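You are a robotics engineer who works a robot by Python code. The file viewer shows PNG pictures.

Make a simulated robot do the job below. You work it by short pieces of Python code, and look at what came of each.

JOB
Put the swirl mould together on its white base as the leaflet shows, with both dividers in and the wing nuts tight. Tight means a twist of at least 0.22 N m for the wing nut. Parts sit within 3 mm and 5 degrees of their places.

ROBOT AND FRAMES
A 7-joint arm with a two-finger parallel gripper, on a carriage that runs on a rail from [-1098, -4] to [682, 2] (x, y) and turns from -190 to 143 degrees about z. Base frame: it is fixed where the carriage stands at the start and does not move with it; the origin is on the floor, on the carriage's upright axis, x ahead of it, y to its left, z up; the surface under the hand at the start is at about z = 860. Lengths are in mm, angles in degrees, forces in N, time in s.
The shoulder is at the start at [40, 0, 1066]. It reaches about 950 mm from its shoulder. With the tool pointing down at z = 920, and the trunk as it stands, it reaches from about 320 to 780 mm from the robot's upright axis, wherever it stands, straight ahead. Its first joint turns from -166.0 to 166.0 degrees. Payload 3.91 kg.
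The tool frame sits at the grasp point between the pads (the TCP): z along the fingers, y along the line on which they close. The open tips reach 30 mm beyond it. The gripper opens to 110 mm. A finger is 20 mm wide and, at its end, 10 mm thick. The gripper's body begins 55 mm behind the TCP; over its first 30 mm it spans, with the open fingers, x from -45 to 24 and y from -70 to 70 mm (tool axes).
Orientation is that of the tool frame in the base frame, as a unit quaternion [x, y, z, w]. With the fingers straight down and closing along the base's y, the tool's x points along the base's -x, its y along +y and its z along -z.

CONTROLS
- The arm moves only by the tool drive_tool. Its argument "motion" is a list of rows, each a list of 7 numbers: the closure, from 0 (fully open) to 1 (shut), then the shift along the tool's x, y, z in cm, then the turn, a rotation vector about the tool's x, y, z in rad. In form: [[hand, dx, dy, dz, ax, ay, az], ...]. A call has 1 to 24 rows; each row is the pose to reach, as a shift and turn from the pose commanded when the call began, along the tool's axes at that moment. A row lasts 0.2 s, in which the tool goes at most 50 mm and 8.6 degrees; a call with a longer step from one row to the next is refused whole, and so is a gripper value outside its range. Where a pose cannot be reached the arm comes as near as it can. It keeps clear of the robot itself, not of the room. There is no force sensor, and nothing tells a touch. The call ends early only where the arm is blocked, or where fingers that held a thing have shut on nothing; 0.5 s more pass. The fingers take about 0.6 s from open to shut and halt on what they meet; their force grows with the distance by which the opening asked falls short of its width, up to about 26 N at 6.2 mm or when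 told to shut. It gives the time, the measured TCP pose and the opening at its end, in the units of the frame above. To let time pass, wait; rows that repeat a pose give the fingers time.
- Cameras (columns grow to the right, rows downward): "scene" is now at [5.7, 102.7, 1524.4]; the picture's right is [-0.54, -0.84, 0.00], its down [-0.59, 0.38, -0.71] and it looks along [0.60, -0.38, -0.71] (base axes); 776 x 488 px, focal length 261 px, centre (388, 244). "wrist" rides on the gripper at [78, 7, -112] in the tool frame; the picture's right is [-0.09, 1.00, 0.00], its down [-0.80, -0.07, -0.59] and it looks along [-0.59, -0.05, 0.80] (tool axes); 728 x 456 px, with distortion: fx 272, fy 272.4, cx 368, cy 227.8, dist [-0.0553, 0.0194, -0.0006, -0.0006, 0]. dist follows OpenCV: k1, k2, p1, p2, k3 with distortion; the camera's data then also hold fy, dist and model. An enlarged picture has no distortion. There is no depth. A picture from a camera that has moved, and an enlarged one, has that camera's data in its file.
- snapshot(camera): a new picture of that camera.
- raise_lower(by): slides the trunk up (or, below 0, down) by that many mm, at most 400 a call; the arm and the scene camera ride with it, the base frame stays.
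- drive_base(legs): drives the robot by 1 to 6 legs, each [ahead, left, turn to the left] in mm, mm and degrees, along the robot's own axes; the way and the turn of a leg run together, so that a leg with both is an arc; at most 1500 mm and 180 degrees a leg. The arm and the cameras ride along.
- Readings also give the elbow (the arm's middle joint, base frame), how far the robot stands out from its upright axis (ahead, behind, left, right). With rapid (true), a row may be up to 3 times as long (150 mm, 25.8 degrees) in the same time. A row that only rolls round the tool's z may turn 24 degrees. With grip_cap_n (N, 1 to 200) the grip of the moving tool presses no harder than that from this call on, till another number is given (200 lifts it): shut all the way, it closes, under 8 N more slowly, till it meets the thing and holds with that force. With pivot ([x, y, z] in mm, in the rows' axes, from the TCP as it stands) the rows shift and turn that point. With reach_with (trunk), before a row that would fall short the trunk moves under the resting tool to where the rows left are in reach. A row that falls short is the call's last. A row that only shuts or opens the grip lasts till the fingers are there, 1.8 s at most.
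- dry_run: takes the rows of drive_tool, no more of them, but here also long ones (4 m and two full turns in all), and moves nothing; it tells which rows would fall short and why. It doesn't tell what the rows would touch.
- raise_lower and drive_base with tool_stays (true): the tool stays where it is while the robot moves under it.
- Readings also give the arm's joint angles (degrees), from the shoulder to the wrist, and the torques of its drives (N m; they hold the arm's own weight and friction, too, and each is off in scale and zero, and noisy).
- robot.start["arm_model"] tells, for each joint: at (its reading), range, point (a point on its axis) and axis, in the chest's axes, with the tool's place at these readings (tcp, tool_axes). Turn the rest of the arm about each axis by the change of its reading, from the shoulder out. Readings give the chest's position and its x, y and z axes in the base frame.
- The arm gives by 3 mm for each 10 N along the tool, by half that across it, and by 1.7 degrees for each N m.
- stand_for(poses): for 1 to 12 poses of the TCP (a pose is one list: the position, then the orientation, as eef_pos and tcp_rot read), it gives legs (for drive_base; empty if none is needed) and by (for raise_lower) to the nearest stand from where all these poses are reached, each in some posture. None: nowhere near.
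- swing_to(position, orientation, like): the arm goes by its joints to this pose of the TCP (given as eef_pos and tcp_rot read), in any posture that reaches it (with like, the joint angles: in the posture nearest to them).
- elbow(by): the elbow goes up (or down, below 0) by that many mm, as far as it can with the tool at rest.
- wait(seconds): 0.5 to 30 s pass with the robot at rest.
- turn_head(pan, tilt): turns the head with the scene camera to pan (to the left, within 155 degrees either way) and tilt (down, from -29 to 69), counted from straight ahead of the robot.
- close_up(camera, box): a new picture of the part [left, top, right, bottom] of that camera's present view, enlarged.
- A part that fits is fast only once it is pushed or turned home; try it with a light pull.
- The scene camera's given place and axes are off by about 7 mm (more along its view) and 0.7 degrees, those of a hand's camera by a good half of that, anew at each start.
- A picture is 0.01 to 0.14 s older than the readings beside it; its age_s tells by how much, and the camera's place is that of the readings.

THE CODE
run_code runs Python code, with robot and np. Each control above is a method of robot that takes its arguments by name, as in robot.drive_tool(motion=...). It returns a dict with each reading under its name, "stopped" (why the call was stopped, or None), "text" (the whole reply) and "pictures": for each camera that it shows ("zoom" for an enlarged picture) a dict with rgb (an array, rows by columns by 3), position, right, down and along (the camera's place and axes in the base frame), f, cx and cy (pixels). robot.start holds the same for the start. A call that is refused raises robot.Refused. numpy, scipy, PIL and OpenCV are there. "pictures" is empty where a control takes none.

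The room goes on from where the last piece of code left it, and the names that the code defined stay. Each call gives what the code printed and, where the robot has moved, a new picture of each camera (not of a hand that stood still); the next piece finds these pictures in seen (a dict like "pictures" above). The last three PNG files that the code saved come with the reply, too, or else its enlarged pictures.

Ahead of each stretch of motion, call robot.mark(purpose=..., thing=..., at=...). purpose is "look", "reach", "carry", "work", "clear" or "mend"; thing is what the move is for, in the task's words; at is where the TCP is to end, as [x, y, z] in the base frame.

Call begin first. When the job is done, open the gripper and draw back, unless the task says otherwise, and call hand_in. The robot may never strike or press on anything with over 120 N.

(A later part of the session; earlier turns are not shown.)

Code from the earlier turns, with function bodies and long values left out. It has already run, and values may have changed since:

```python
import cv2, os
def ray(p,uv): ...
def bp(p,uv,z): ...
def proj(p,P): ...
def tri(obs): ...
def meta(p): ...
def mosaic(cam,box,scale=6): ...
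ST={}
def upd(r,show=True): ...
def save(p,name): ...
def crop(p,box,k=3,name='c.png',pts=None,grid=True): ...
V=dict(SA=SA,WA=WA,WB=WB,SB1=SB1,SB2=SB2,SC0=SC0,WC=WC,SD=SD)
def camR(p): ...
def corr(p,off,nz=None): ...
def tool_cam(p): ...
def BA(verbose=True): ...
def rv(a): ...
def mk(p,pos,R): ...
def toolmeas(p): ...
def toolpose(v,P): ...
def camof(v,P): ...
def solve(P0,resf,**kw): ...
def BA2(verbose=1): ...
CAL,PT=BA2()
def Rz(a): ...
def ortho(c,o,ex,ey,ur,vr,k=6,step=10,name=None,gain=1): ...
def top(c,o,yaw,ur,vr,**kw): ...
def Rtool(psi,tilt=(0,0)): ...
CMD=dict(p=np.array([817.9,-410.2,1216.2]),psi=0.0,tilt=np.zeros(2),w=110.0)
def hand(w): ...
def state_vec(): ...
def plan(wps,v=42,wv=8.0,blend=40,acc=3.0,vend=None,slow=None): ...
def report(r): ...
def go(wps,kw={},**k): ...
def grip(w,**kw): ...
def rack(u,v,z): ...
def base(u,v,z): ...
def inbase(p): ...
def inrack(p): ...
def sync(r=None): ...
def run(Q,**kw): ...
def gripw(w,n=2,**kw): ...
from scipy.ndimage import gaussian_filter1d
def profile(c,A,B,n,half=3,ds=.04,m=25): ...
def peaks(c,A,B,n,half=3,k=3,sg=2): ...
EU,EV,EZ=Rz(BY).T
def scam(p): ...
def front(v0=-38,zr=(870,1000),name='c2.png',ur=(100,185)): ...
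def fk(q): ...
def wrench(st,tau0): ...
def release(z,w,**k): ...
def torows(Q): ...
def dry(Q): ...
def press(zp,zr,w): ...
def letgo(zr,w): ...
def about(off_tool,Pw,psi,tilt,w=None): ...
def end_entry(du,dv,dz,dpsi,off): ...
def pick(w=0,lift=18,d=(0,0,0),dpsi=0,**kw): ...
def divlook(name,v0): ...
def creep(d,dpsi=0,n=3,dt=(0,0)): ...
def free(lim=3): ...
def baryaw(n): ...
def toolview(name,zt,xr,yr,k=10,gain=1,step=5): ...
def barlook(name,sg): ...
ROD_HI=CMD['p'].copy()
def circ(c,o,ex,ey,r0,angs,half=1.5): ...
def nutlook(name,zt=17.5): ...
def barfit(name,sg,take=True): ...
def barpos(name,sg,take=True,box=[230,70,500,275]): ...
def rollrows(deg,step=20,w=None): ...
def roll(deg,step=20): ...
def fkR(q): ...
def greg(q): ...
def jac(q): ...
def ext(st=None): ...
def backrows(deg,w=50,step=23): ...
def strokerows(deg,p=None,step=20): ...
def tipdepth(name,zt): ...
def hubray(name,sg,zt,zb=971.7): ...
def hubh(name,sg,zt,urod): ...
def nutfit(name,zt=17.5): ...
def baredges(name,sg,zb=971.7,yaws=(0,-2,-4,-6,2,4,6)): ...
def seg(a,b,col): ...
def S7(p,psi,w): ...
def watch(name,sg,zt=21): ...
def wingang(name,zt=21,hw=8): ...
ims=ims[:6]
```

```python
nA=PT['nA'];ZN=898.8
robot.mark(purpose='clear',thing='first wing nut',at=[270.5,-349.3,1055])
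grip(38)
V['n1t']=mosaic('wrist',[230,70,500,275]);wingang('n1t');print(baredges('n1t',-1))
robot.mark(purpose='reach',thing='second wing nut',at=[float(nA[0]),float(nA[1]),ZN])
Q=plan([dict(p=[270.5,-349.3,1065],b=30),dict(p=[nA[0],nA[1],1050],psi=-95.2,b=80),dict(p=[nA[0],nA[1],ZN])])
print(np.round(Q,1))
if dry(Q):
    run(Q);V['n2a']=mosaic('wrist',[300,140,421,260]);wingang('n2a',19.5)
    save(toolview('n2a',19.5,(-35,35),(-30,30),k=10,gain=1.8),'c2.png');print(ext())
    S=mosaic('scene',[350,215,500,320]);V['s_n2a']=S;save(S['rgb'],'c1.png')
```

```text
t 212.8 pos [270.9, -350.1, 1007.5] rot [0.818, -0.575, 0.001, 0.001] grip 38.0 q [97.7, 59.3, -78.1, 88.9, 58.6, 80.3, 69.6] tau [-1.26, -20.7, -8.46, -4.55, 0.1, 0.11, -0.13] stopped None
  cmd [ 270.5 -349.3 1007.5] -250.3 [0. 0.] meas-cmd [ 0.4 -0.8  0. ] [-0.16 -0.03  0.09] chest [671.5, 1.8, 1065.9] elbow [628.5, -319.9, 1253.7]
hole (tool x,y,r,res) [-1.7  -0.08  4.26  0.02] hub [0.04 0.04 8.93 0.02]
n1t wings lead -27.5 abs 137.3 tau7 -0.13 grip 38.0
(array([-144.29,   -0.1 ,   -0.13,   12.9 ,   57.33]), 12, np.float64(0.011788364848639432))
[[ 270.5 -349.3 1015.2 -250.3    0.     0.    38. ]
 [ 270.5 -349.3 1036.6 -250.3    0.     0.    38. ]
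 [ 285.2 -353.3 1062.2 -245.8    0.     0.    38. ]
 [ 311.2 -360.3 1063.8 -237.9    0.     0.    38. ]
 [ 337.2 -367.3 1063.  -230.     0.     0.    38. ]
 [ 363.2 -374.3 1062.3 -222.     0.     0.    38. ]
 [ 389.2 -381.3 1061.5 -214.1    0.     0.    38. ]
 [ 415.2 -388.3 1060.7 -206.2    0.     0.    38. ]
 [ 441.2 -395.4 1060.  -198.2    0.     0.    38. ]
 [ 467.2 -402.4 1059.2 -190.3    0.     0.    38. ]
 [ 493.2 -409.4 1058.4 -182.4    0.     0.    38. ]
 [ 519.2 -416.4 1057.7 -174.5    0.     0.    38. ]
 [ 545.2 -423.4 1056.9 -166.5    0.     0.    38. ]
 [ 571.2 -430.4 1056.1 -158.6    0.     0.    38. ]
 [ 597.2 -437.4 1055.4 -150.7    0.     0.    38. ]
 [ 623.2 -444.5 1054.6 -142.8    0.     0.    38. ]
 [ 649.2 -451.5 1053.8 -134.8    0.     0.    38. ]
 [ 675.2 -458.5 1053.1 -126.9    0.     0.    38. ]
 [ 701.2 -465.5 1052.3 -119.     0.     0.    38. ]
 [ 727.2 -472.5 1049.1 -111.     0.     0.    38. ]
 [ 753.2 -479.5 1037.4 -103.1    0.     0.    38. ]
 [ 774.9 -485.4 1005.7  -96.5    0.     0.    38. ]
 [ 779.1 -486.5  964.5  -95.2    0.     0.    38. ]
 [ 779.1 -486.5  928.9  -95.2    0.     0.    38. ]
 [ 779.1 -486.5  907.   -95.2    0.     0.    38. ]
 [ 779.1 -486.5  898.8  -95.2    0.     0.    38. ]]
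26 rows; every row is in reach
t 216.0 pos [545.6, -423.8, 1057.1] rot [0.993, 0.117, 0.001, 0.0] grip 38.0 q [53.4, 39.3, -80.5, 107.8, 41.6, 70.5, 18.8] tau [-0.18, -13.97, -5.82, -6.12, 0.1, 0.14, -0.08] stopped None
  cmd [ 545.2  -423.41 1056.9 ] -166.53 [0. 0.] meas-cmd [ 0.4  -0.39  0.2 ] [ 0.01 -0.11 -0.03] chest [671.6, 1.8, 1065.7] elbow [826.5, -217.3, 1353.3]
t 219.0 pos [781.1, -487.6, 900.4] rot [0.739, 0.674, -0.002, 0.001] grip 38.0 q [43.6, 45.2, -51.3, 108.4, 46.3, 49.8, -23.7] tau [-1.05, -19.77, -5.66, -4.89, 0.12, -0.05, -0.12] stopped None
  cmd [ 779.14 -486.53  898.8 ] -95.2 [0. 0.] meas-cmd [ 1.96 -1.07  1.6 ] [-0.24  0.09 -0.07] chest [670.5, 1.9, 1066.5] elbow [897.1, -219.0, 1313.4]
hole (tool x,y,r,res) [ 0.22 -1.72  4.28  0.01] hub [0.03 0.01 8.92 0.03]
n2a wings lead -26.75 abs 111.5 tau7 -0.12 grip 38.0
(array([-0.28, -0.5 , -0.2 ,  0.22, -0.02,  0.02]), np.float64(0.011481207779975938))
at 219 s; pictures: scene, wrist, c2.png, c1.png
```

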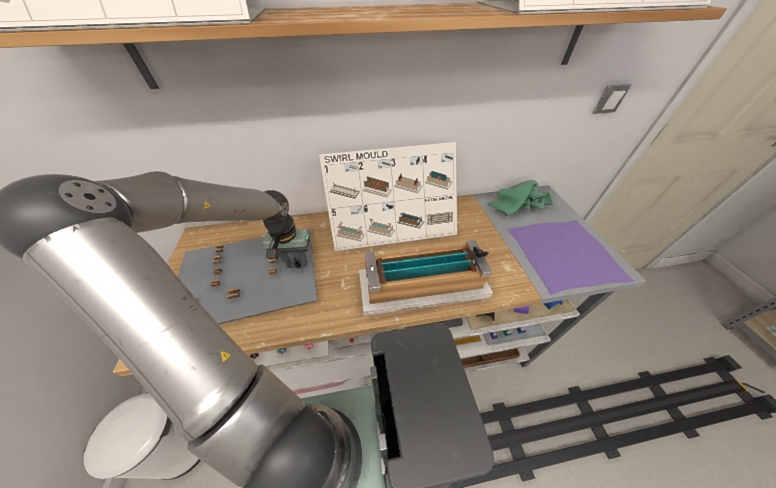

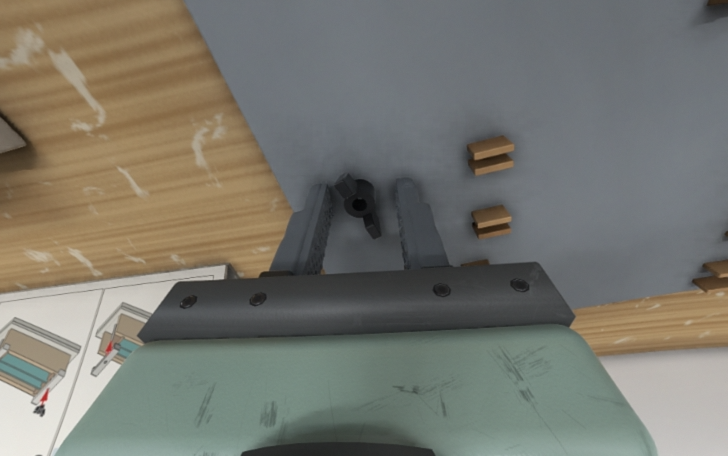

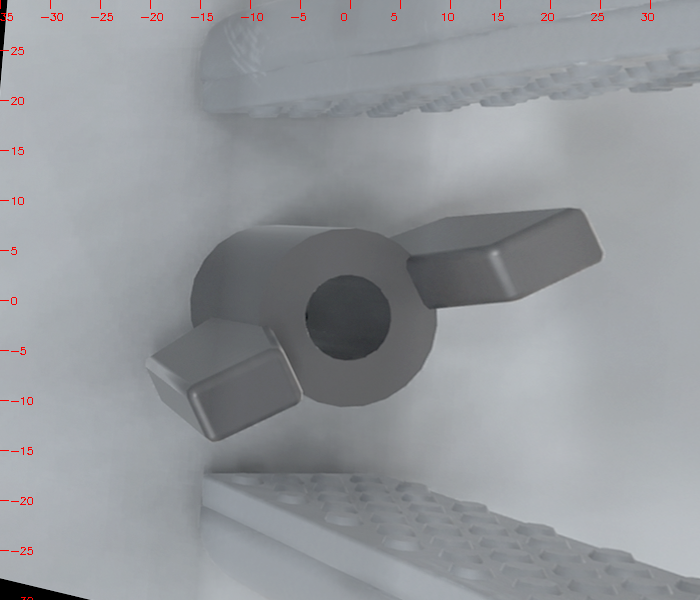

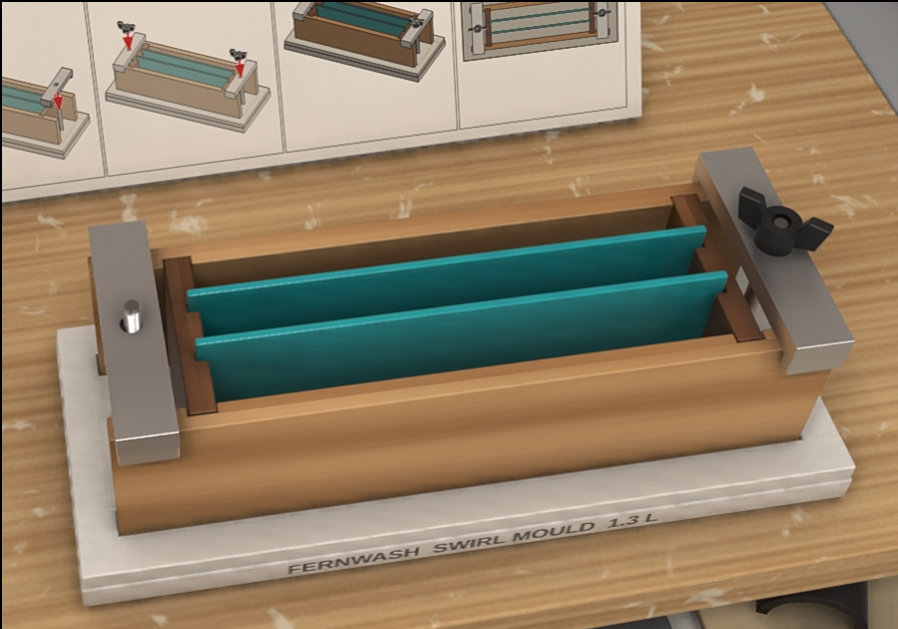

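```python
pick(d=(-1.7,0.2,0),dpsi=3.5,lift=18)
V['n2b']=mosaic('wrist',[300,140,421,260]);wingang('n2b',19.5)
save(toolview('n2b',19.5,(-35,35),(-30,30),k=10,gain=1.8),'c2.png')
t,R=toolpose('n2b',CAL);c=camof('n2b',CAL);h=nutfit('n2b',19.5)
print('bottom',circ(c,t+R@[h[0],h[1],19.5+14],R[:,0],R[:,1],9,np.r_[0:70:4],half=.9))
print(ROD_HI)
```

```text
t 221.3 pos [779.0, -486.6, 919.1] rot [0.718, 0.696, 0.0, 0.0] grip 16.1 q [43.4, 43.1, -51.9, 108.0, 43.7, 51.1, -25.6] tau [-0.6, -19.02, -5.32, -5.42, -0.02, 0.0, -0.13] stopped None
  cmd [ 777.44 -486.33  916.8 ] -91.7 [0. 0.] meas-cmd [ 1.56 -0.27  2.3 ] [ 0.    0.   -0.08] chest [670.4, 2.0, 1066.5] elbow [892.7, -207.2, 1326.1]
hole (tool x,y,r,res) [-0.2  -0.14  4.28  0.03] hub [ 0.06 -0.05  8.89  0.08]
n2b wings lead -21.5 abs 109.7 tau7 -0.13 grip 16.1
hole (tool x,y,r,res) [-0.2  -0.14  4.28  0.03] hub [ 0.06 -0.05  8.89  0.08]
bottom [0.11 0.02 8.89 0.02]
[ 558.89 -354.92  989.  ]
at 221 s; pictures: scene, wrist, c2.png
```

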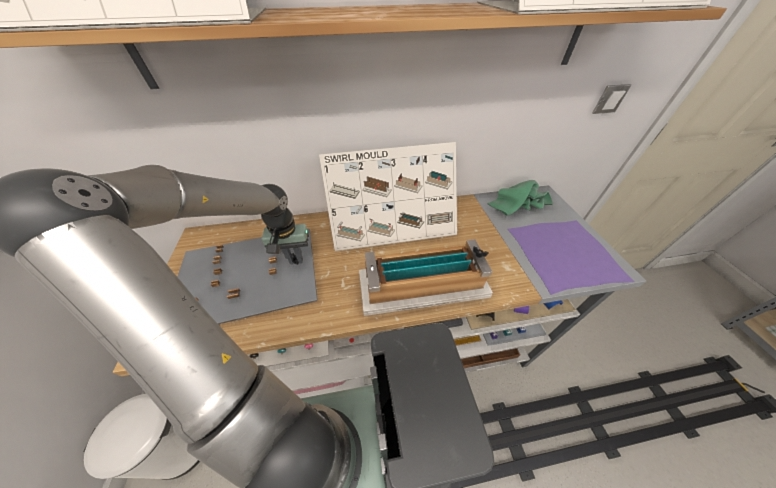

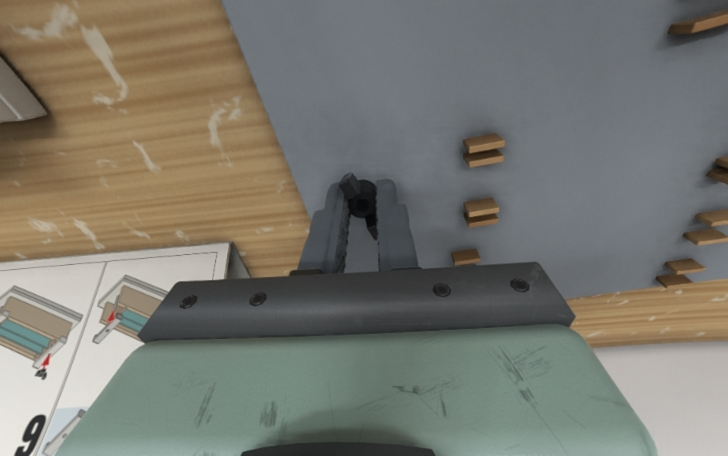

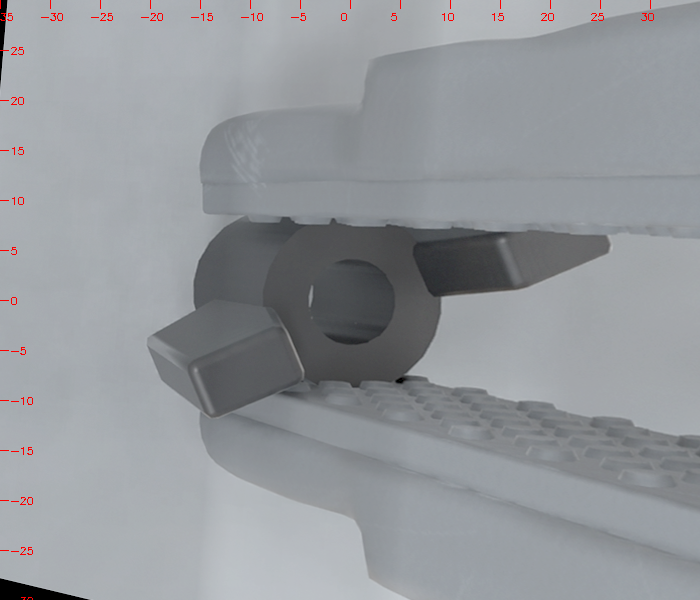

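```python
c_=[]
for k,v in V.items():
    if v['cam']=='wrist':
        t,R=toolpose(k,CAL)
        if np.linalg.norm(t[:2]-ROD_HI[:2])<8 and t[2]<1030: print(k,t,v['state']['grip_width']);c_.append(k)
nm=c_[-1]
for nm,sg in((c_[-1],1),('W44',-1)):
    x,n,rs=baredges(nm,sg,yaws=(0,));c=camof(nm,CAL);best=None
    for du in(-1,0,1):
        for dv in(-1.5,0,1.5):
            o=base(x[0]+du,x[1]+dv,983.3);h=circ(c,o,EU,EV,3.1,np.arange(0,360,10),half=1);o=o+EU*h[0]+EV*h[1];h=circ(c,o,EU,EV,3.1,np.arange(0,360,10),half=.4);o=o+EU*h[0]+EV*h[1]
            if best is None or h[3]<best[0]: best=(h[3],h[2],inbase(o)[:2]-x[:2])
    print(nm,x,n,rs,'rod rel bar',best)
save(ortho(camof(c_[-1],CAL),base(144.2,0,971.7),EU,EV,(-40,40),(-45,65),k=8,step=5,gain=1.3),'c2.png')
```

```text
W38 [ 559.63 -353.62 1019.7 ] 25.3
W39 [ 558.68 -354.08 1000.9 ] 25.3
W40 [ 558.11 -354.48  991.68] 25.3
W40 [143.2   -1.79   0.37  12.98  57.7 ] 8 0.32188229387824663 rod rel bar (np.float64(0.009693157289035526), np.float64(3.01059509187972), array([-0.04,  0.62]))
W44 [-144.87   -0.36    0.31   13.07   57.7 ] 8 0.3303508880404298 rod rel bar (np.float64(0.01294074538501544), np.float64(3.0391248795945316), array([ 0.72, -0.87]))
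at 221 s; pictures: c2.png
```

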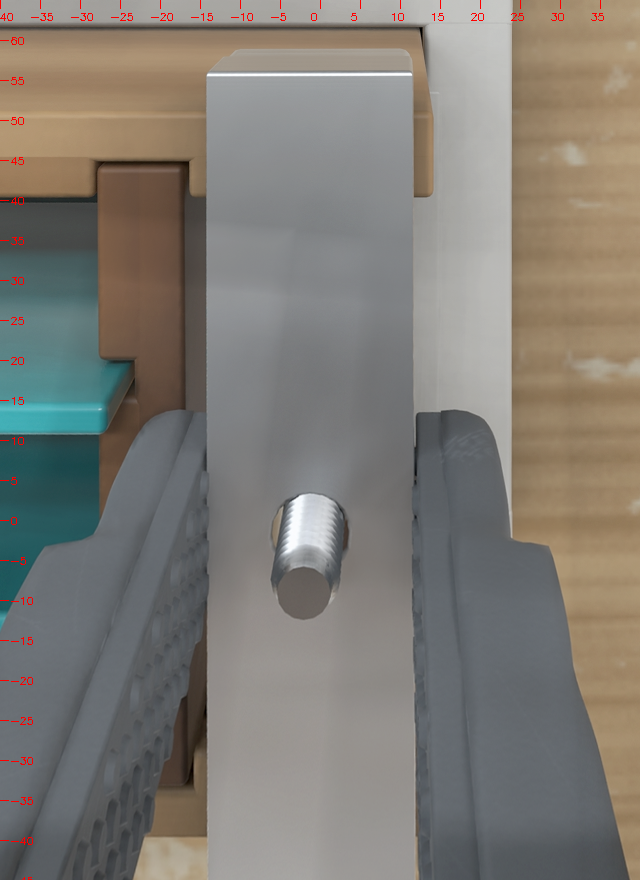

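```python
robot.mark(purpose='carry',thing='second wing nut',at=[558.4,-354.4,1008])
p0=CMD['p'].copy()
Q=plan([dict(p=[p0[0]-25,p0[1]+20,1050],psi=-65,b=70),dict(p=[558.2,-354.3,1052],psi=-1,b=22),dict(p=[558.2,-354.3,1022.5])])
print(np.round(Q[:,:4],1))
if dry(Q):
    run(Q);print(ext());TAU0=np.array(ST['joint torques'])
    rel=barpos('n2c',1);h=nutfit('n2c',20.2);print('nut bottom centre rel bar',rel([h[0],h[1],34.2]));print(baredges('n2c',1))
    save(toolview('n2c',38,(-35,35),(-30,30),k=10,gain=1.8),'c2.png')
    S=mosaic('scene',[350,235,400,290]);V['s_n2c']=S;save(S['rgb'],'c1.png')
```

```text
[[ 776.  -485.2  924.4  -90.2]
 [ 772.2 -482.1  944.6  -86.1]
 [ 766.  -477.2  977.6  -79.5]
 [ 756.4 -470.2 1011.2  -71.7]
 [ 741.5 -460.8 1032.5  -63.8]
 [ 722.8 -449.5 1044.7  -56. ]
 [ 701.2 -436.8 1050.1  -48.2]
 [ 677.6 -423.2 1050.8  -40.4]
 [ 653.9 -409.5 1051.   -32.5]
 [ 630.1 -395.8 1051.3  -24.7]
 [ 606.4 -382.1 1051.5  -16.9]
 [ 582.6 -368.4 1051.7   -9. ]
 [ 562.9 -357.  1048.2   -2.5]
 [ 558.2 -354.3 1029.8   -1. ]
 [ 558.2 -354.3 1022.5   -1. ]]
15 rows; every row is in reach
t 224.6 pos [558.4, -355.1, 1023.7] rot [0.009, 1.0, -0.001, -0.003] grip 16.1 q [65.3, 12.6, -52.6, 123.0, 12.9, 49.7, -124.5] tau [-0.94, -10.73, -1.67, -6.76, -0.06, 0.0, -0.11] stopped None
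  cmd [ 558.2 -354.3 1022.5] -1.0 [0. 0.] meas-cmd [ 0.2 -0.8  1.2] [-0.11  0.34 -0.03] chest [670.4, 1.9, 1066.3] elbow [728.4, -103.8, 1428.6]
(array([-0.47, -0.83, -1.38,  0.11, -0.2 ,  0.01]), np.float64(0.021565287383420825))
bar [145.79  -0.34 970.82   0.07] n 12 res 0.09 | tool axis at tips rel bar [-2.57 -1.32 20.71]
hole (tool x,y,r,res) [-0.6  -0.15  4.33  0.03] hub [-0.01 -0.01  8.95  0.08]
nut bottom centre rel bar [-1.99 -1.48 18.01]
(array([145.35,  -0.28,   0.07,  12.91,  57.39]), 12, np.float64(0.11454748470004716))
at 225 s; pictures: scene, wrist, c2.png, c1.png
```

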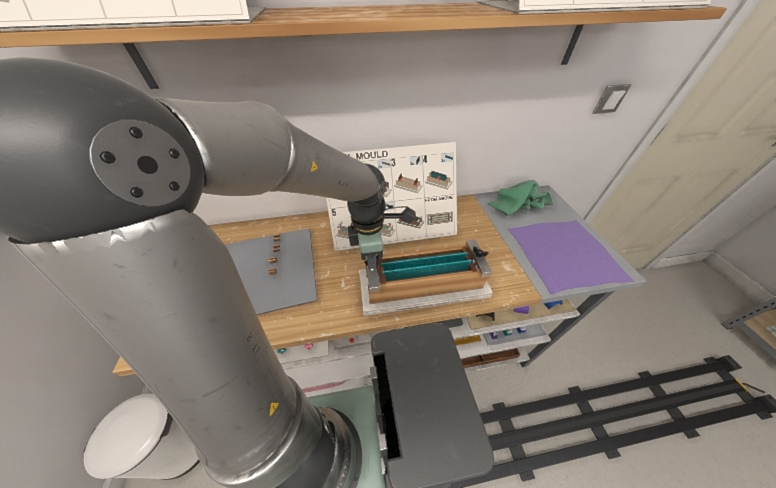

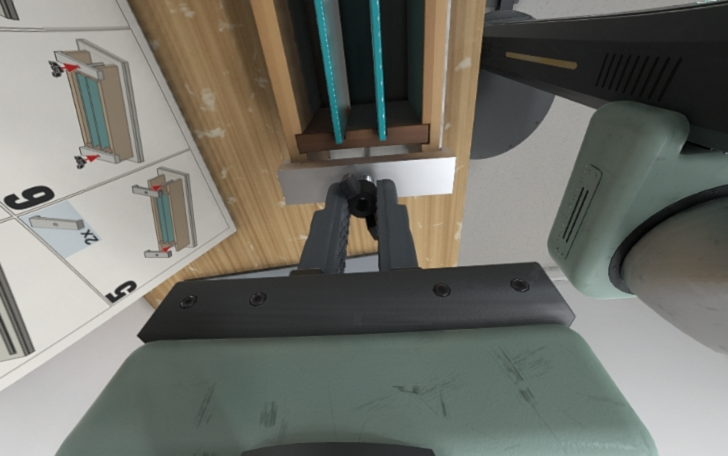

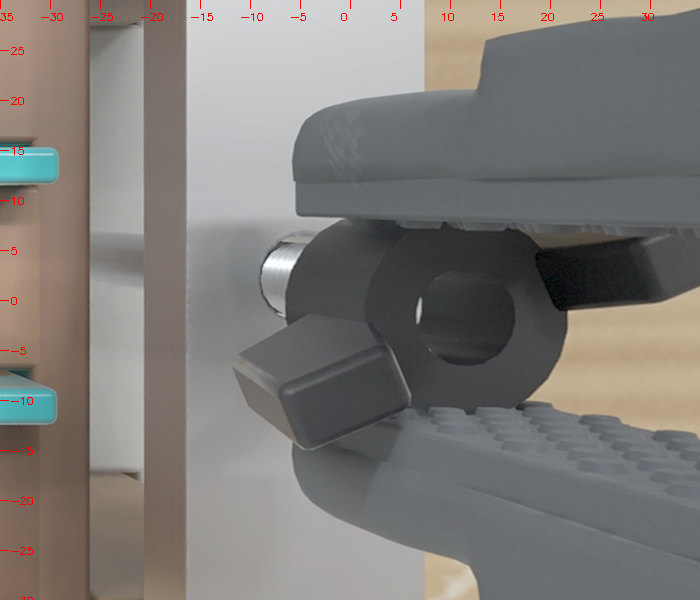

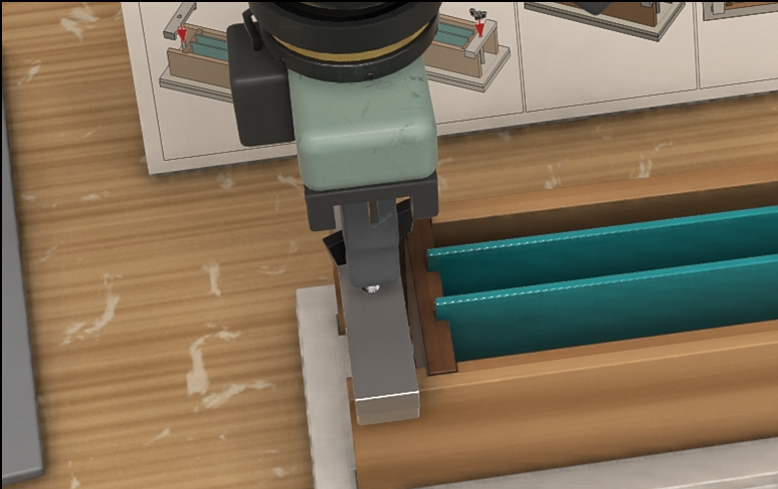

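```python
def shaft(name,sg,zs=(905,915,925)):
    c=camof(name,CAL);x=baredges(name,sg,yaws=(0,))[0]
    for z in zs:
        pk=peaks(c,base(x[0],x[1],z-3),base(x[0],x[1],z+3),EV,half=7,k=3);print(z,pk)
    return x
x=shaft('n2c',1,(915,922,929));shaft('n1c',-1,(900,915,930))
a=np.array(ortho(camof('n2c',CAL),base(x[0],x[1],971.7),EU,EV,(-30,14),(-14,14),k=22,step=2,gain=1.3));save(a,'c2.png')
```

```text
915 [(3.44, 103), (-4.09, 53), (-2.55, 45)]
922 [(3.48, 120), (-4.08, 102), (-2.4, 56)]
929 [(3.49, 23), (-4.06, 20), (-2.24, 11)]
900 [(-4.1, 312), (3.54, 285), (3.19, 38)]
915 [(3.53, 288), (-4.12, 277), (3.85, 28)]
930 [(-4.16, 101), (3.49, 98), (-4.48, 11)]
at 225 s; pictures: c2.png
```

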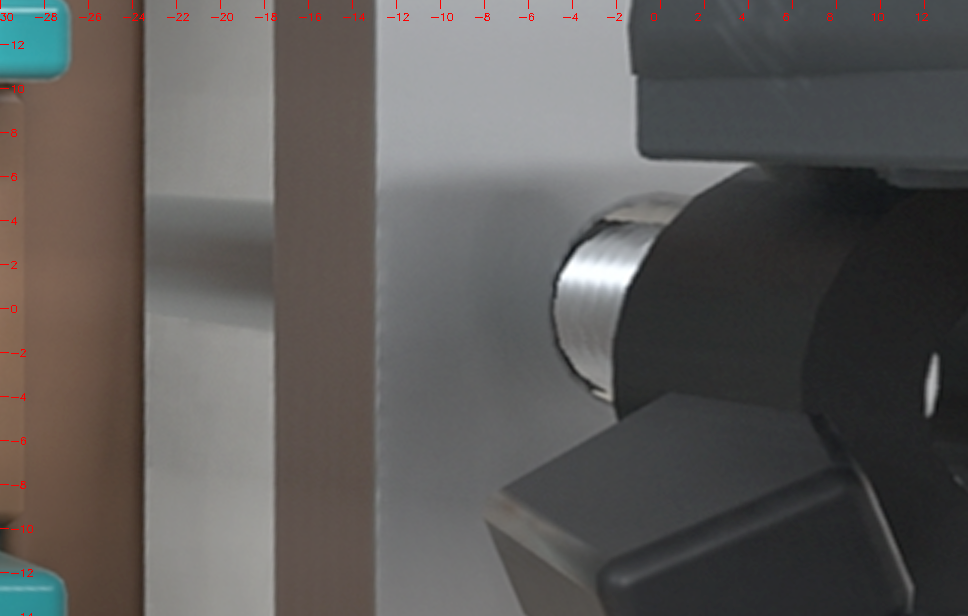

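```python
p1=CMD['p']+EU*1.45+EV*1.1
rows=[S7(np.r_[p1[:2],z],-1,0) for z in(1021.5,1019,1016,1014.5)]
run(rows);print(ext())
rel=barpos('n2d',1);h=nutfit('n2d',20.2);print('nut bottom centre rel bar',rel([h[0],h[1],34.2]))
save(toolview('n2d',20.2,(-35,35),(-30,30),k=10,gain=1.8),'c2.png')
```

```text
t 225.7 pos [560.8, -353.3, 1014.9] rot [0.01, 1.0, -0.002, -0.003] grip 16.1 q [65.6, 13.1, -52.3, 124.0, 13.6, 48.4, -125.0] tau [-0.96, -10.19, -1.2, -6.67, 0.16, 0.17, -0.13] stopped None
  cmd [ 559.67 -353.23 1014.5 ] -1.0 [0. 0.] meas-cmd [ 1.13 -0.07  0.4 ] [-0.23  0.35 -0.15] chest [670.3, 1.9, 1066.2] elbow [729.2, -110.1, 1428.9]
(array([-0.44,  1.01,  0.15, -0.2 ,  0.12,  0.01]), np.float64(0.001571061696834769))
bar [145.53  -0.29 970.61   0.06] n 12 res 0.12 | tool axis at tips rel bar [-1.1   0.6  13.17]
hole (tool x,y,r,res) [-0.6  -0.18  4.32  0.03] hub [-0.01 -0.01  8.97  0.08]
nut bottom centre rel bar [-0.51  0.4  10.47]
at 226 s; pictures: scene, wrist, c2.png
```

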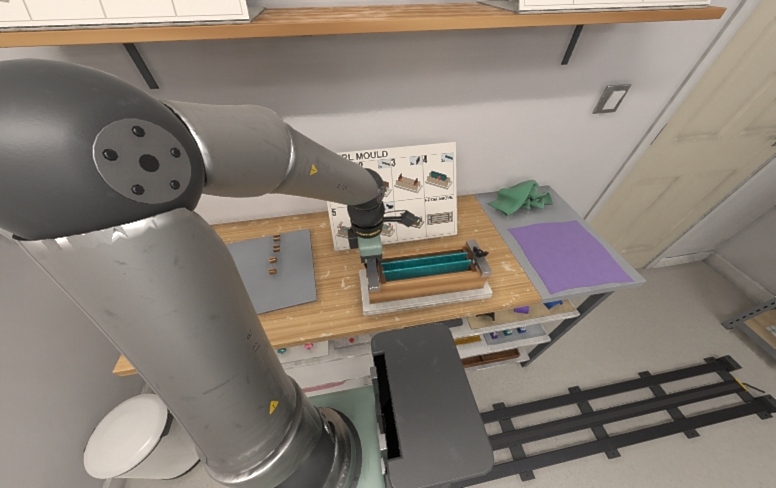

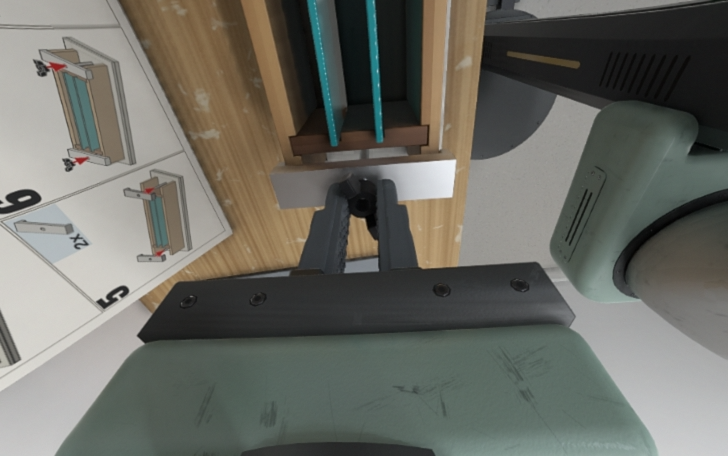

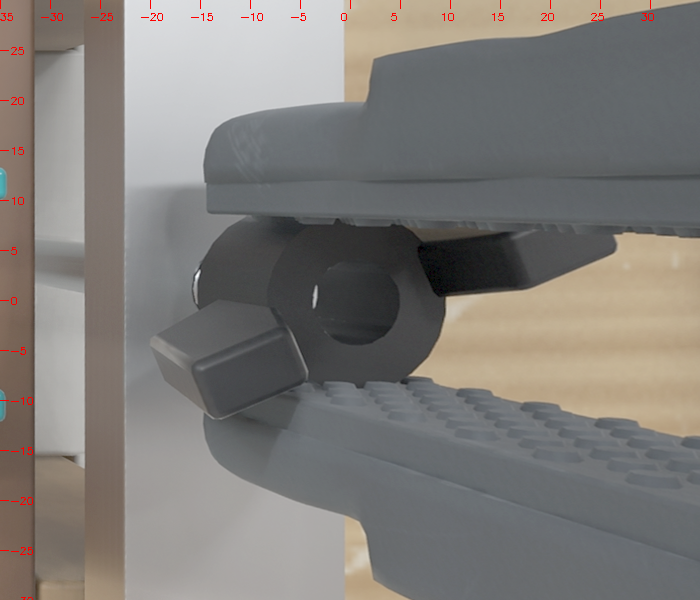

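```python
p1=CMD['p']-EV*.65-EU*.1
rows=[S7(np.r_[p1[:2],z],-1,0) for z in(1013.5,1011,1009,1008)]
run(rows);print(ext())
hubh('n2e',1,20.2,-0.04);rel=barpos('n2e',1,take=False)
```

```text
t 226.6 pos [559.7, -352.7, 1010.2] rot [0.01, 1.0, -0.002, -0.003] grip 16.1 q [66.1, 13.8, -51.8, 124.2, 14.4, 47.7, -125.7] tau [-0.97, -7.66, -0.27, -4.05, 0.41, 0.1, -0.09] stopped None
  cmd [ 559.56 -353.87 1008.  ] -1.0 [0. 0.] meas-cmd [0.14 1.17 2.2 ] [-0.23  0.35 -0.15] chest [670.3, 2.3, 1066.4] elbow [729.0, -114.1, 1428.2]
(array([-0.43,  2.51, 10.89, -0.25,  0.29,  0.05]), np.float64(0.04159491902262119))
hole (tool x,y,r,res) [-0.44 -0.18  4.35  0.02] hub [-0.09  0.01  8.91  0.11]
n2e bar [145.52   1.38   0.17  12.86  57.16] 12 0.16 s [10.73 -1.62] slope [ 0.61 -0.09]
hub top over bar 17.77
bar [146.31   1.3  970.22   0.16] n 12 res 0.21 | tool axis at tips rel bar [-1.66  0.22  8.32]
at 227 s; pictures: scene, wrist, c3.png
```

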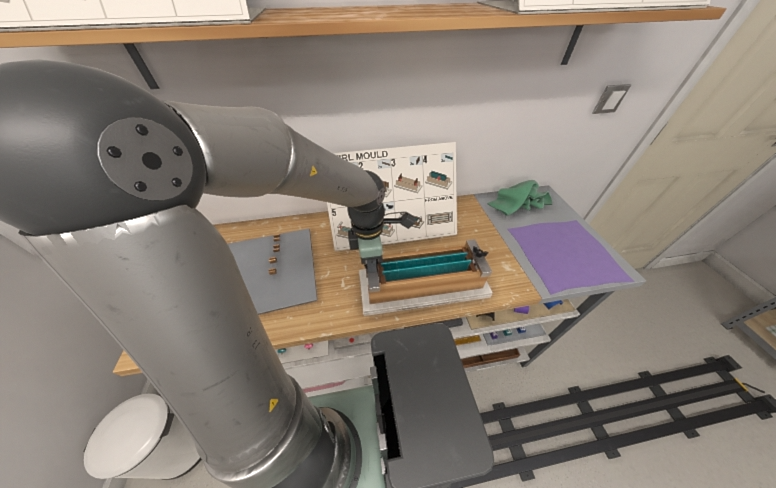

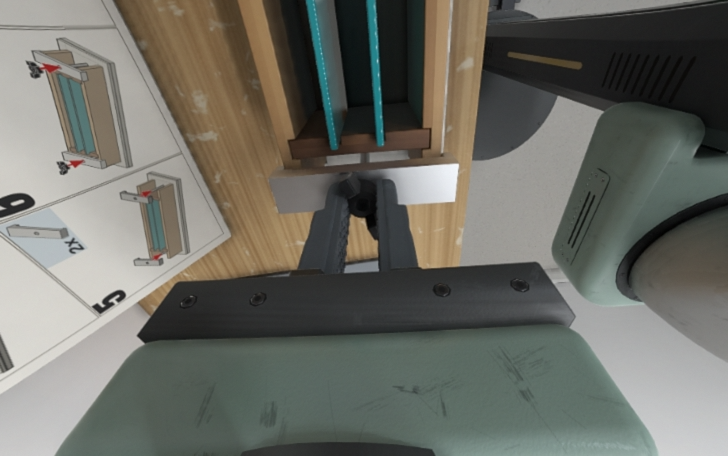

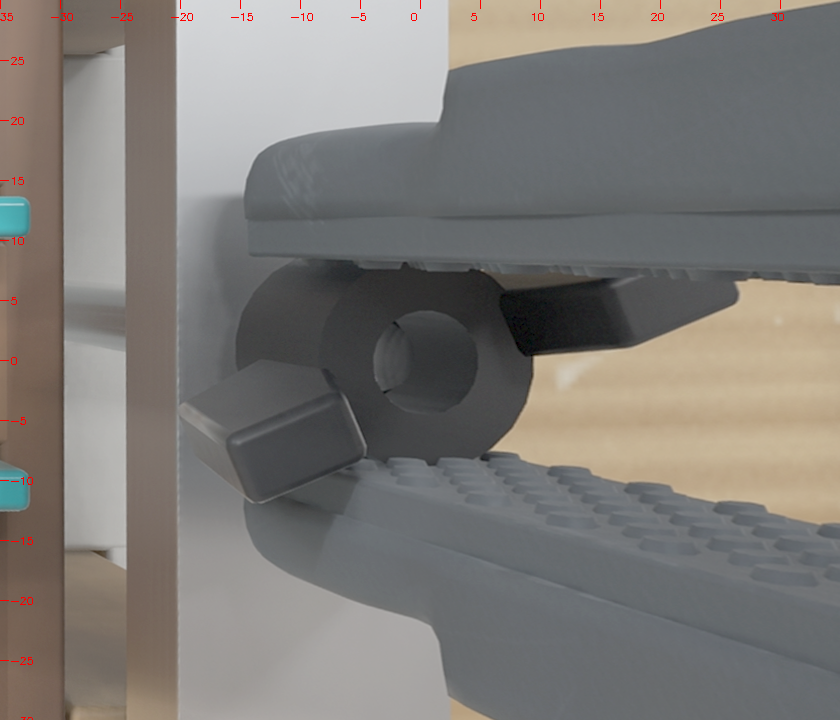

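```python
robot.mark(purpose='work',thing='second wing nut',at=[559.6,-353.9,1008])
tipdepth('W51',17.5);tipdepth('n2e',20.2);print(ST["joints allow a turn about the tool's z of"])
Q=rollrows(305,20)
if dry(Q):
    run(Q);print(ext(),ST["joints allow a turn about the tool's z of"])
    watch('n2f',1,20);tipdepth('n2f',20);wingang('n2f',20)
```

```text
hole (tool x,y,r,res) [-0.25 -0.1   4.32  0.02] hub [ 0.01 -0.    8.96  0.04]
W51 edges along -x from hole centre [(-3.31, 29), (-2.91, 25), (-1.72, 21)]
hole (tool x,y,r,res) [-0.44 -0.18  4.35  0.02] hub [-0.09  0.01  8.91  0.11]
n2e edges along -x from hole centre [(-1.62, 23), (-1.38, 21), (-2.99, 19)]
[350.0, -50.0]
17 rows; every row is in reach
t 230.4 pos [558.6, -354.0, 1010.6] rot [-0.454, 0.891, 0.002, 0.001] grip 16.1 q [48.9, 69.8, -103.2, 124.1, 65.9, 89.0, 130.6] tau [-1.42, -15.07, -6.19, -3.54, 0.57, 0.32, -0.04] stopped None
  cmd [ 559.56 -353.87 1008.  ] -306.0 [0. 0.] meas-cmd [-0.96 -0.13  2.6 ] [0.26 0.   0.  ] chest [670.3, 2.3, 1066.8] elbow [917.1, -288.2, 1205.6]
(array([-0.78,  5.16,  6.77, -0.58,  0.14,  0.09]), np.float64(0.09140661478223328)) [50.0, -360.0]
bar (array([144.  ,   0.53,   1.56,  13.  ,  58.03]), 9, np.float64(0.12235888974773346)) twist (array([-0.78,  5.16,  6.77, -0.58,  0.14,  0.09]), np.float64(0.09140661478223328))
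hole (tool x,y,r,res) [-0.36 -0.13  4.32  0.02] hub [-0.   -0.04  8.94  0.09]
n2f edges along -x from hole centre [(-1.63, 387), (-2.09, 263), (-3.41, 6)]
hole (tool x,y,r,res) [-0.36 -0.13  4.32  0.02] hub [-0.   -0.04  8.94  0.09]
n2f wings lead -25.75 abs 79.8 tau7 -0.04 grip 16.1
at 230 s; pictures: scene, wrist, c2.png, c3.png
```

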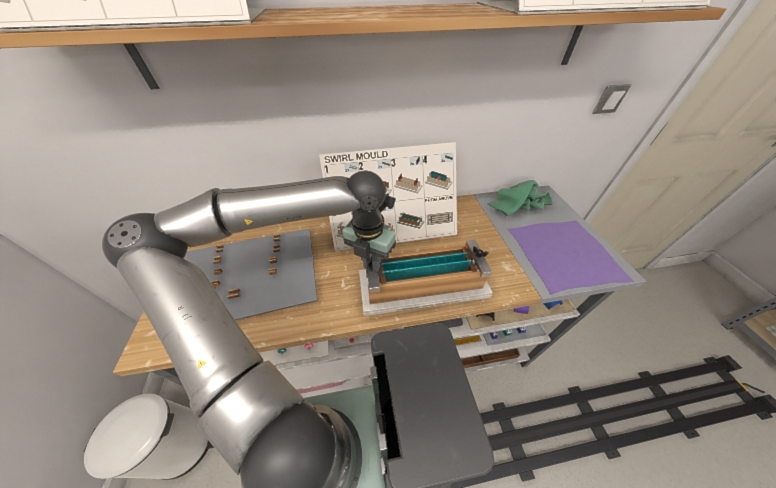

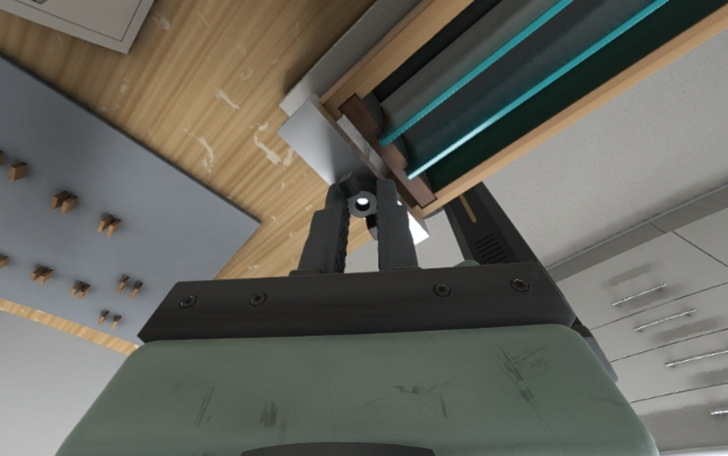

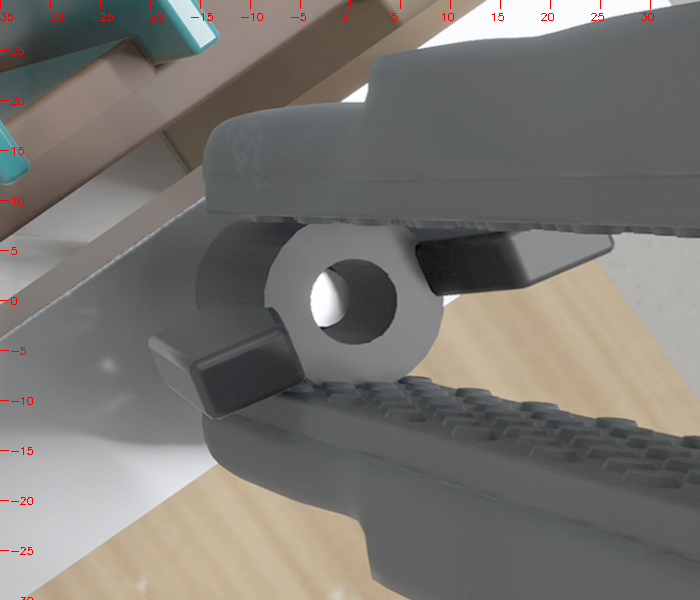

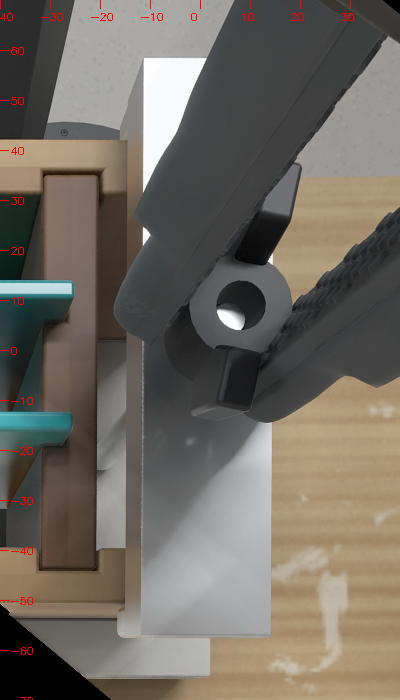

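```python
Q=backrows(182)
if dry(Q):
    run(Q);watch('n2g',1,18.5);tipdepth('n2g',18.5);wingang('n2g',18.5)
```

```text
10 rows; every row is in reach
t 233.0 pos [559.2, -352.0, 1008.6] rot [0.883, 0.469, 0.0, 0.002] grip 50.1 q [46.9, 32.6, -81.7, 124.3, 39.5, 57.4, -27.0] tau [-1.49, -10.49, -5.01, -5.92, 0.04, -0.04, -0.15] stopped None
  cmd [ 559.56 -353.87 1008.  ] -124.0 [0. 0.] meas-cmd [-0.36  1.87  0.6 ] [-0.2  -0.11 -0.05] chest [670.1, 2.2, 1066.6] elbow [827.1, -177.5, 1381.3]
bar (array([143.42,   1.41,   0.11,  12.86,  57.14]), 9, np.float64(0.02181749946829825)) twist (array([-0.71,  1.29,  1.36, -0.21, -0.24, -0.01]), np.float64(-0.01861173201312913))
hole (tool x,y,r,res) [-1.09 -0.89  4.32  0.02] hub [-0.   -0.02  8.95  0.02]
n2g edges along -x from hole centre [(-0.52, 94), (-1.07, 20), (-1.9, 16)]
hole (tool x,y,r,res) [-1.09 -0.89  4.32  0.02] hub [-0.   -0.02  8.95  0.02]
n2g wings lead -23.25 abs 79.2 tau7 -0.15 grip 50.1
at 233 s; pictures: scene, wrist, c2.png, c3.png
```

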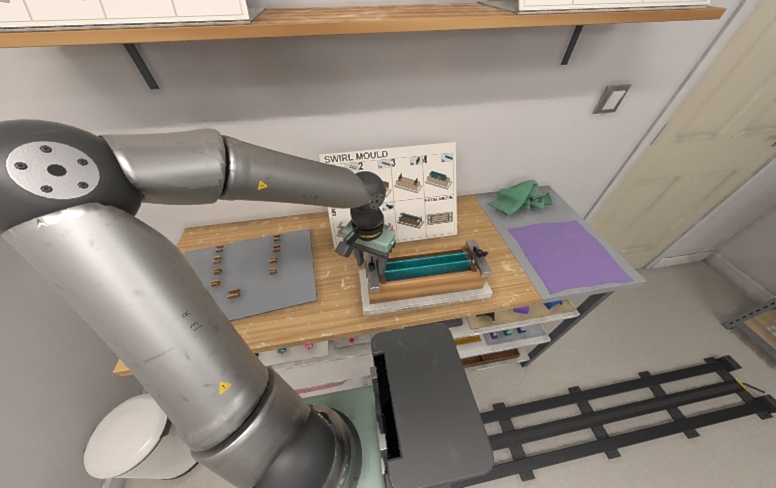

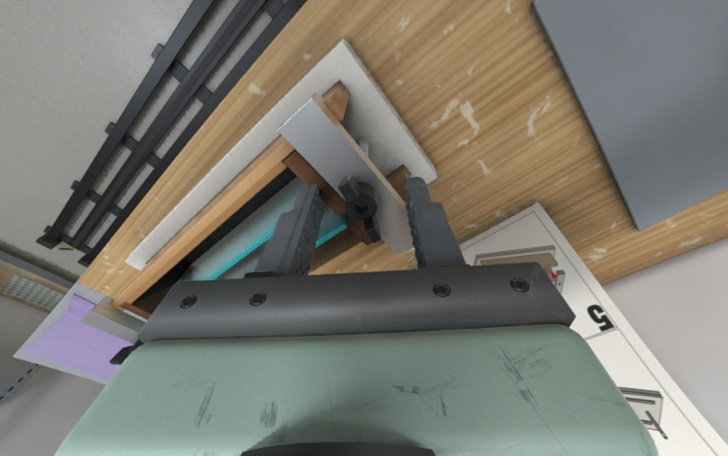

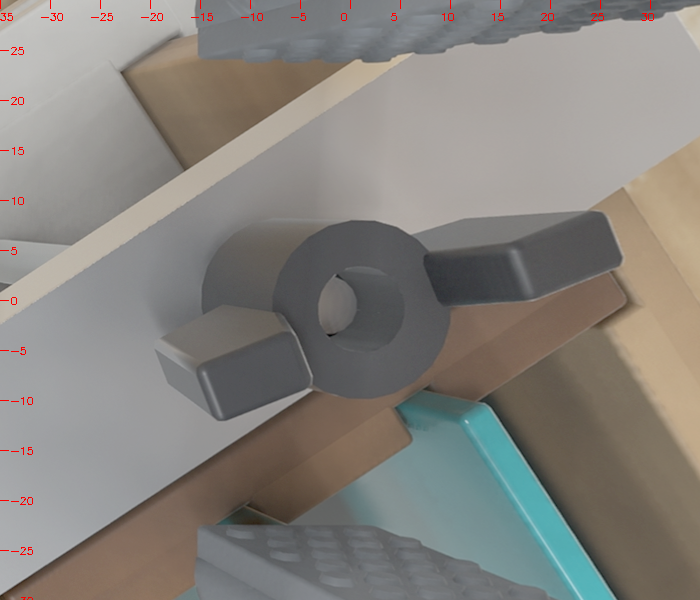

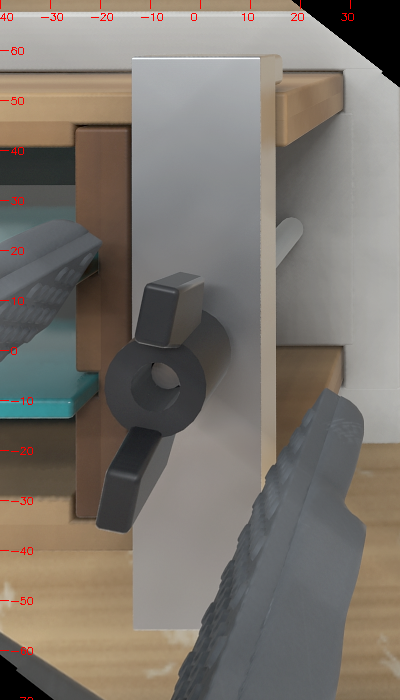

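```python
Q=strokerows(211,[558.8,-353.8,1008])
if dry(Q):
    run(Q);e=ext();print(e)
    if abs(e[1])<.17 and np.linalg.norm(e[0][:3])<14:
        Q=backrows(362)
        if dry(Q):
            run(Q);watch('n2h',1,19);tipdepth('n2h',19);wingang('n2h',19)
```

```text
14 rows; every row is in reach
t 236.6 pos [557.9, -353.7, 1007.3] rot [-0.214, 0.977, 0.0, -0.002] grip 15.6 q [50.1, 74.6, -105.3, 124.4, 68.7, 93.3, 158.1] tau [-2.26, -17.13, -8.95, -3.48, 0.29, 0.69, -0.12] stopped None
  cmd [ 558.8 -353.8 1008. ] -335.0 [0. 0.] meas-cmd [-0.9  0.1 -0.7] [-0.05  0.22 -0.29] chest [670.6, 1.4, 1067.2] elbow [915.2, -300.9, 1176.9]
(array([-3.38,  2.98, -1.52, -0.4 , -0.02,  0.01]), np.float64(0.01146858504253273))
18 rows; every row is in reach
t 240.9 pos [557.7, -354.1, 1007.6] rot [-0.235, 0.972, 0.001, 0.001] grip 49.9 q [70.3, 13.6, -47.6, 124.0, 13.7, 47.7, -153.6] tau [-0.22, -11.32, -1.36, -6.68, 0.03, 0.03, -0.1] stopped None
  cmd [ 558.8 -353.8 1008. ] 27.0 [0. 0.] meas-cmd [-1.1 -0.3 -0.4] [ 0.14 -0.08  0.18] chest [671.0, 2.0, 1065.5] elbow [721.0, -119.9, 1429.1]
bar (array([144.79,  -0.05,   0.  ,  12.92,  57.38]), 9, np.float64(0.12932763088204524)) twist (array([ 0.48,  0.15, -0.58, -0.06,  0.09,  0.03]), np.float64(0.03144173088285551))
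hole (tool x,y,r,res) [-1.41  0.17  4.3   0.02] hub [ 0.03 -0.    8.98  0.03]
n2h edges along -x from hole centre [(-0.13, 143), (-2.14, 95), (-0.69, 73)]
hole (tool x,y,r,res) [-1.41  0.17  4.3   0.02] hub [ 0.03 -0.    8.98  0.03]
n2h wings lead -20.25 abs 47.4 tau7 -0.1 grip 49.9
at 241 s; pictures: scene, wrist, c2.png, c3.png
```

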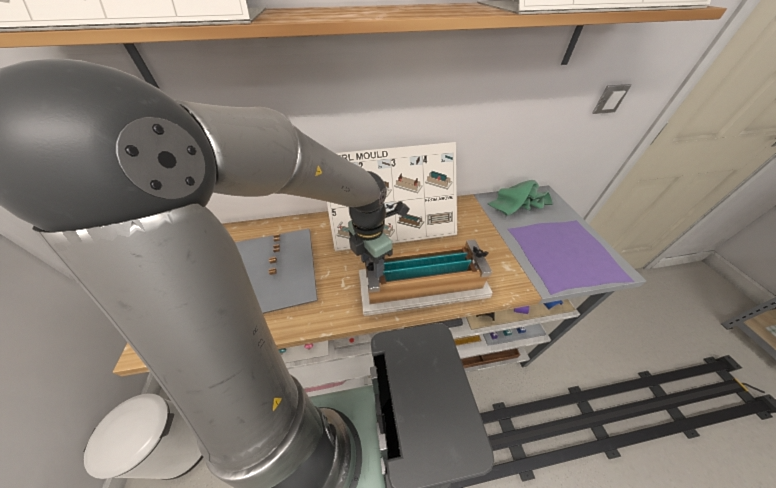

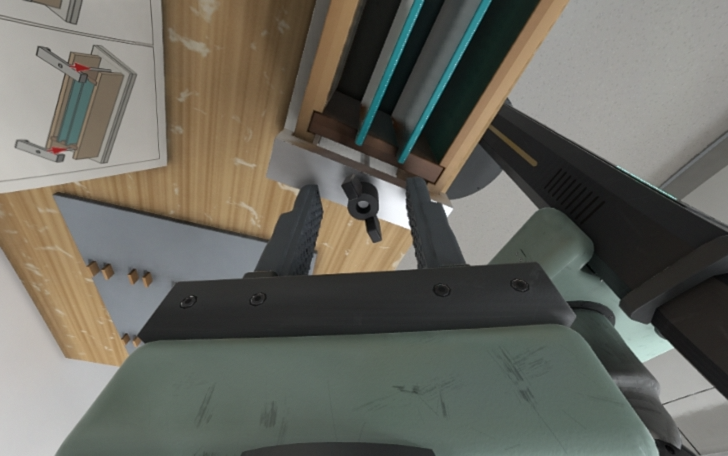

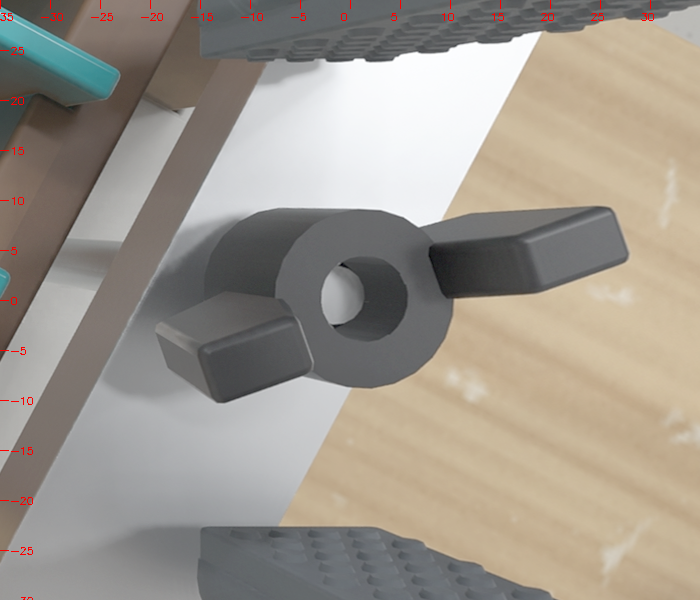

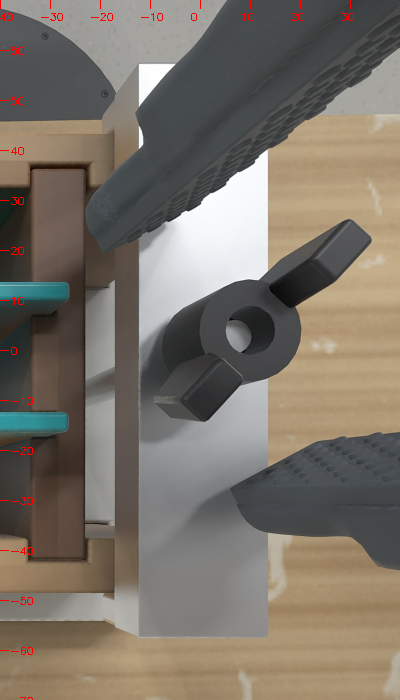

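```python
Q=strokerows(362,[559.2,-353.3,1008])
if dry(Q):
    run(Q);e=ext();print(e)
    if abs(e[1])<.17 and np.linalg.norm(e[0][:3])<14:
        Q=backrows(361)
        if dry(Q):
            run(Q);watch('n2i',1,20);tipdepth('n2i',20);wingang('n2i',20)
```

```text
21 rows; every row is in reach
t 245.9 pos [559.4, -353.2, 1006.8] rot [-0.215, 0.977, -0.001, 0.0] grip 15.8 q [50.0, 74.6, -105.4, 124.5, 68.8, 93.4, 158.0] tau [-0.33, -17.06, -10.14, -2.81, -0.39, 0.34, -0.12] stopped None
  cmd [ 559.2 -353.3 1008. ] -335.0 [0. 0.] meas-cmd [ 0.2  0.1 -1.2] [-0.11 -0.02 -0.18] chest [670.9, 1.7, 1066.0] elbow [918.4, -297.7, 1176.0]
(array([-0.06, -0.01, -3.77, -0.44,  0.23,  0.02]), np.float64(0.011533936351966007))
18 rows; every row is in reach
t 250.1 pos [559.2, -352.0, 1008.7] rot [-0.226, 0.974, 0.0, 0.0] grip 49.6 q [71.0, 13.0, -46.4, 124.4, 12.7, 47.2, -151.4] tau [-1.24, -10.78, -1.27, -6.38, -0.02, -0.01, -0.15] stopped None
  cmd [ 559.2 -353.3 1008. ] 26.0 [0. 0.] meas-cmd [0.  1.3 0.7] [0.   0.   0.13] chest [671.0, 2.0, 1065.8] elbow [720.6, -112.8, 1429.6]
bar (array([146.29,  -0.14,   0.07,  12.98,  57.62]), 10, np.float64(0.030938586209583008)) twist (array([-0.49,  0.53,  0.62, -0.11, -0.15, -0.02]), np.float64(-0.018536461791018144))
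hole (tool x,y,r,res) [ 0.09 -1.64  4.3   0.06] hub [-0.01 -0.13  8.97  0.03]
n2i edges along -x from hole centre [(0.77, 316), (-0.42, 75), (0.16, 64)]
hole (tool x,y,r,res) [ 0.09 -1.64  4.3   0.06] hub [-0.01 -0.13  8.97  0.03]
n2i wings lead -20.25 abs 46.4 tau7 -0.15 grip 49.6
at 250 s; pictures: scene, wrist, c2.png, c3.png
```

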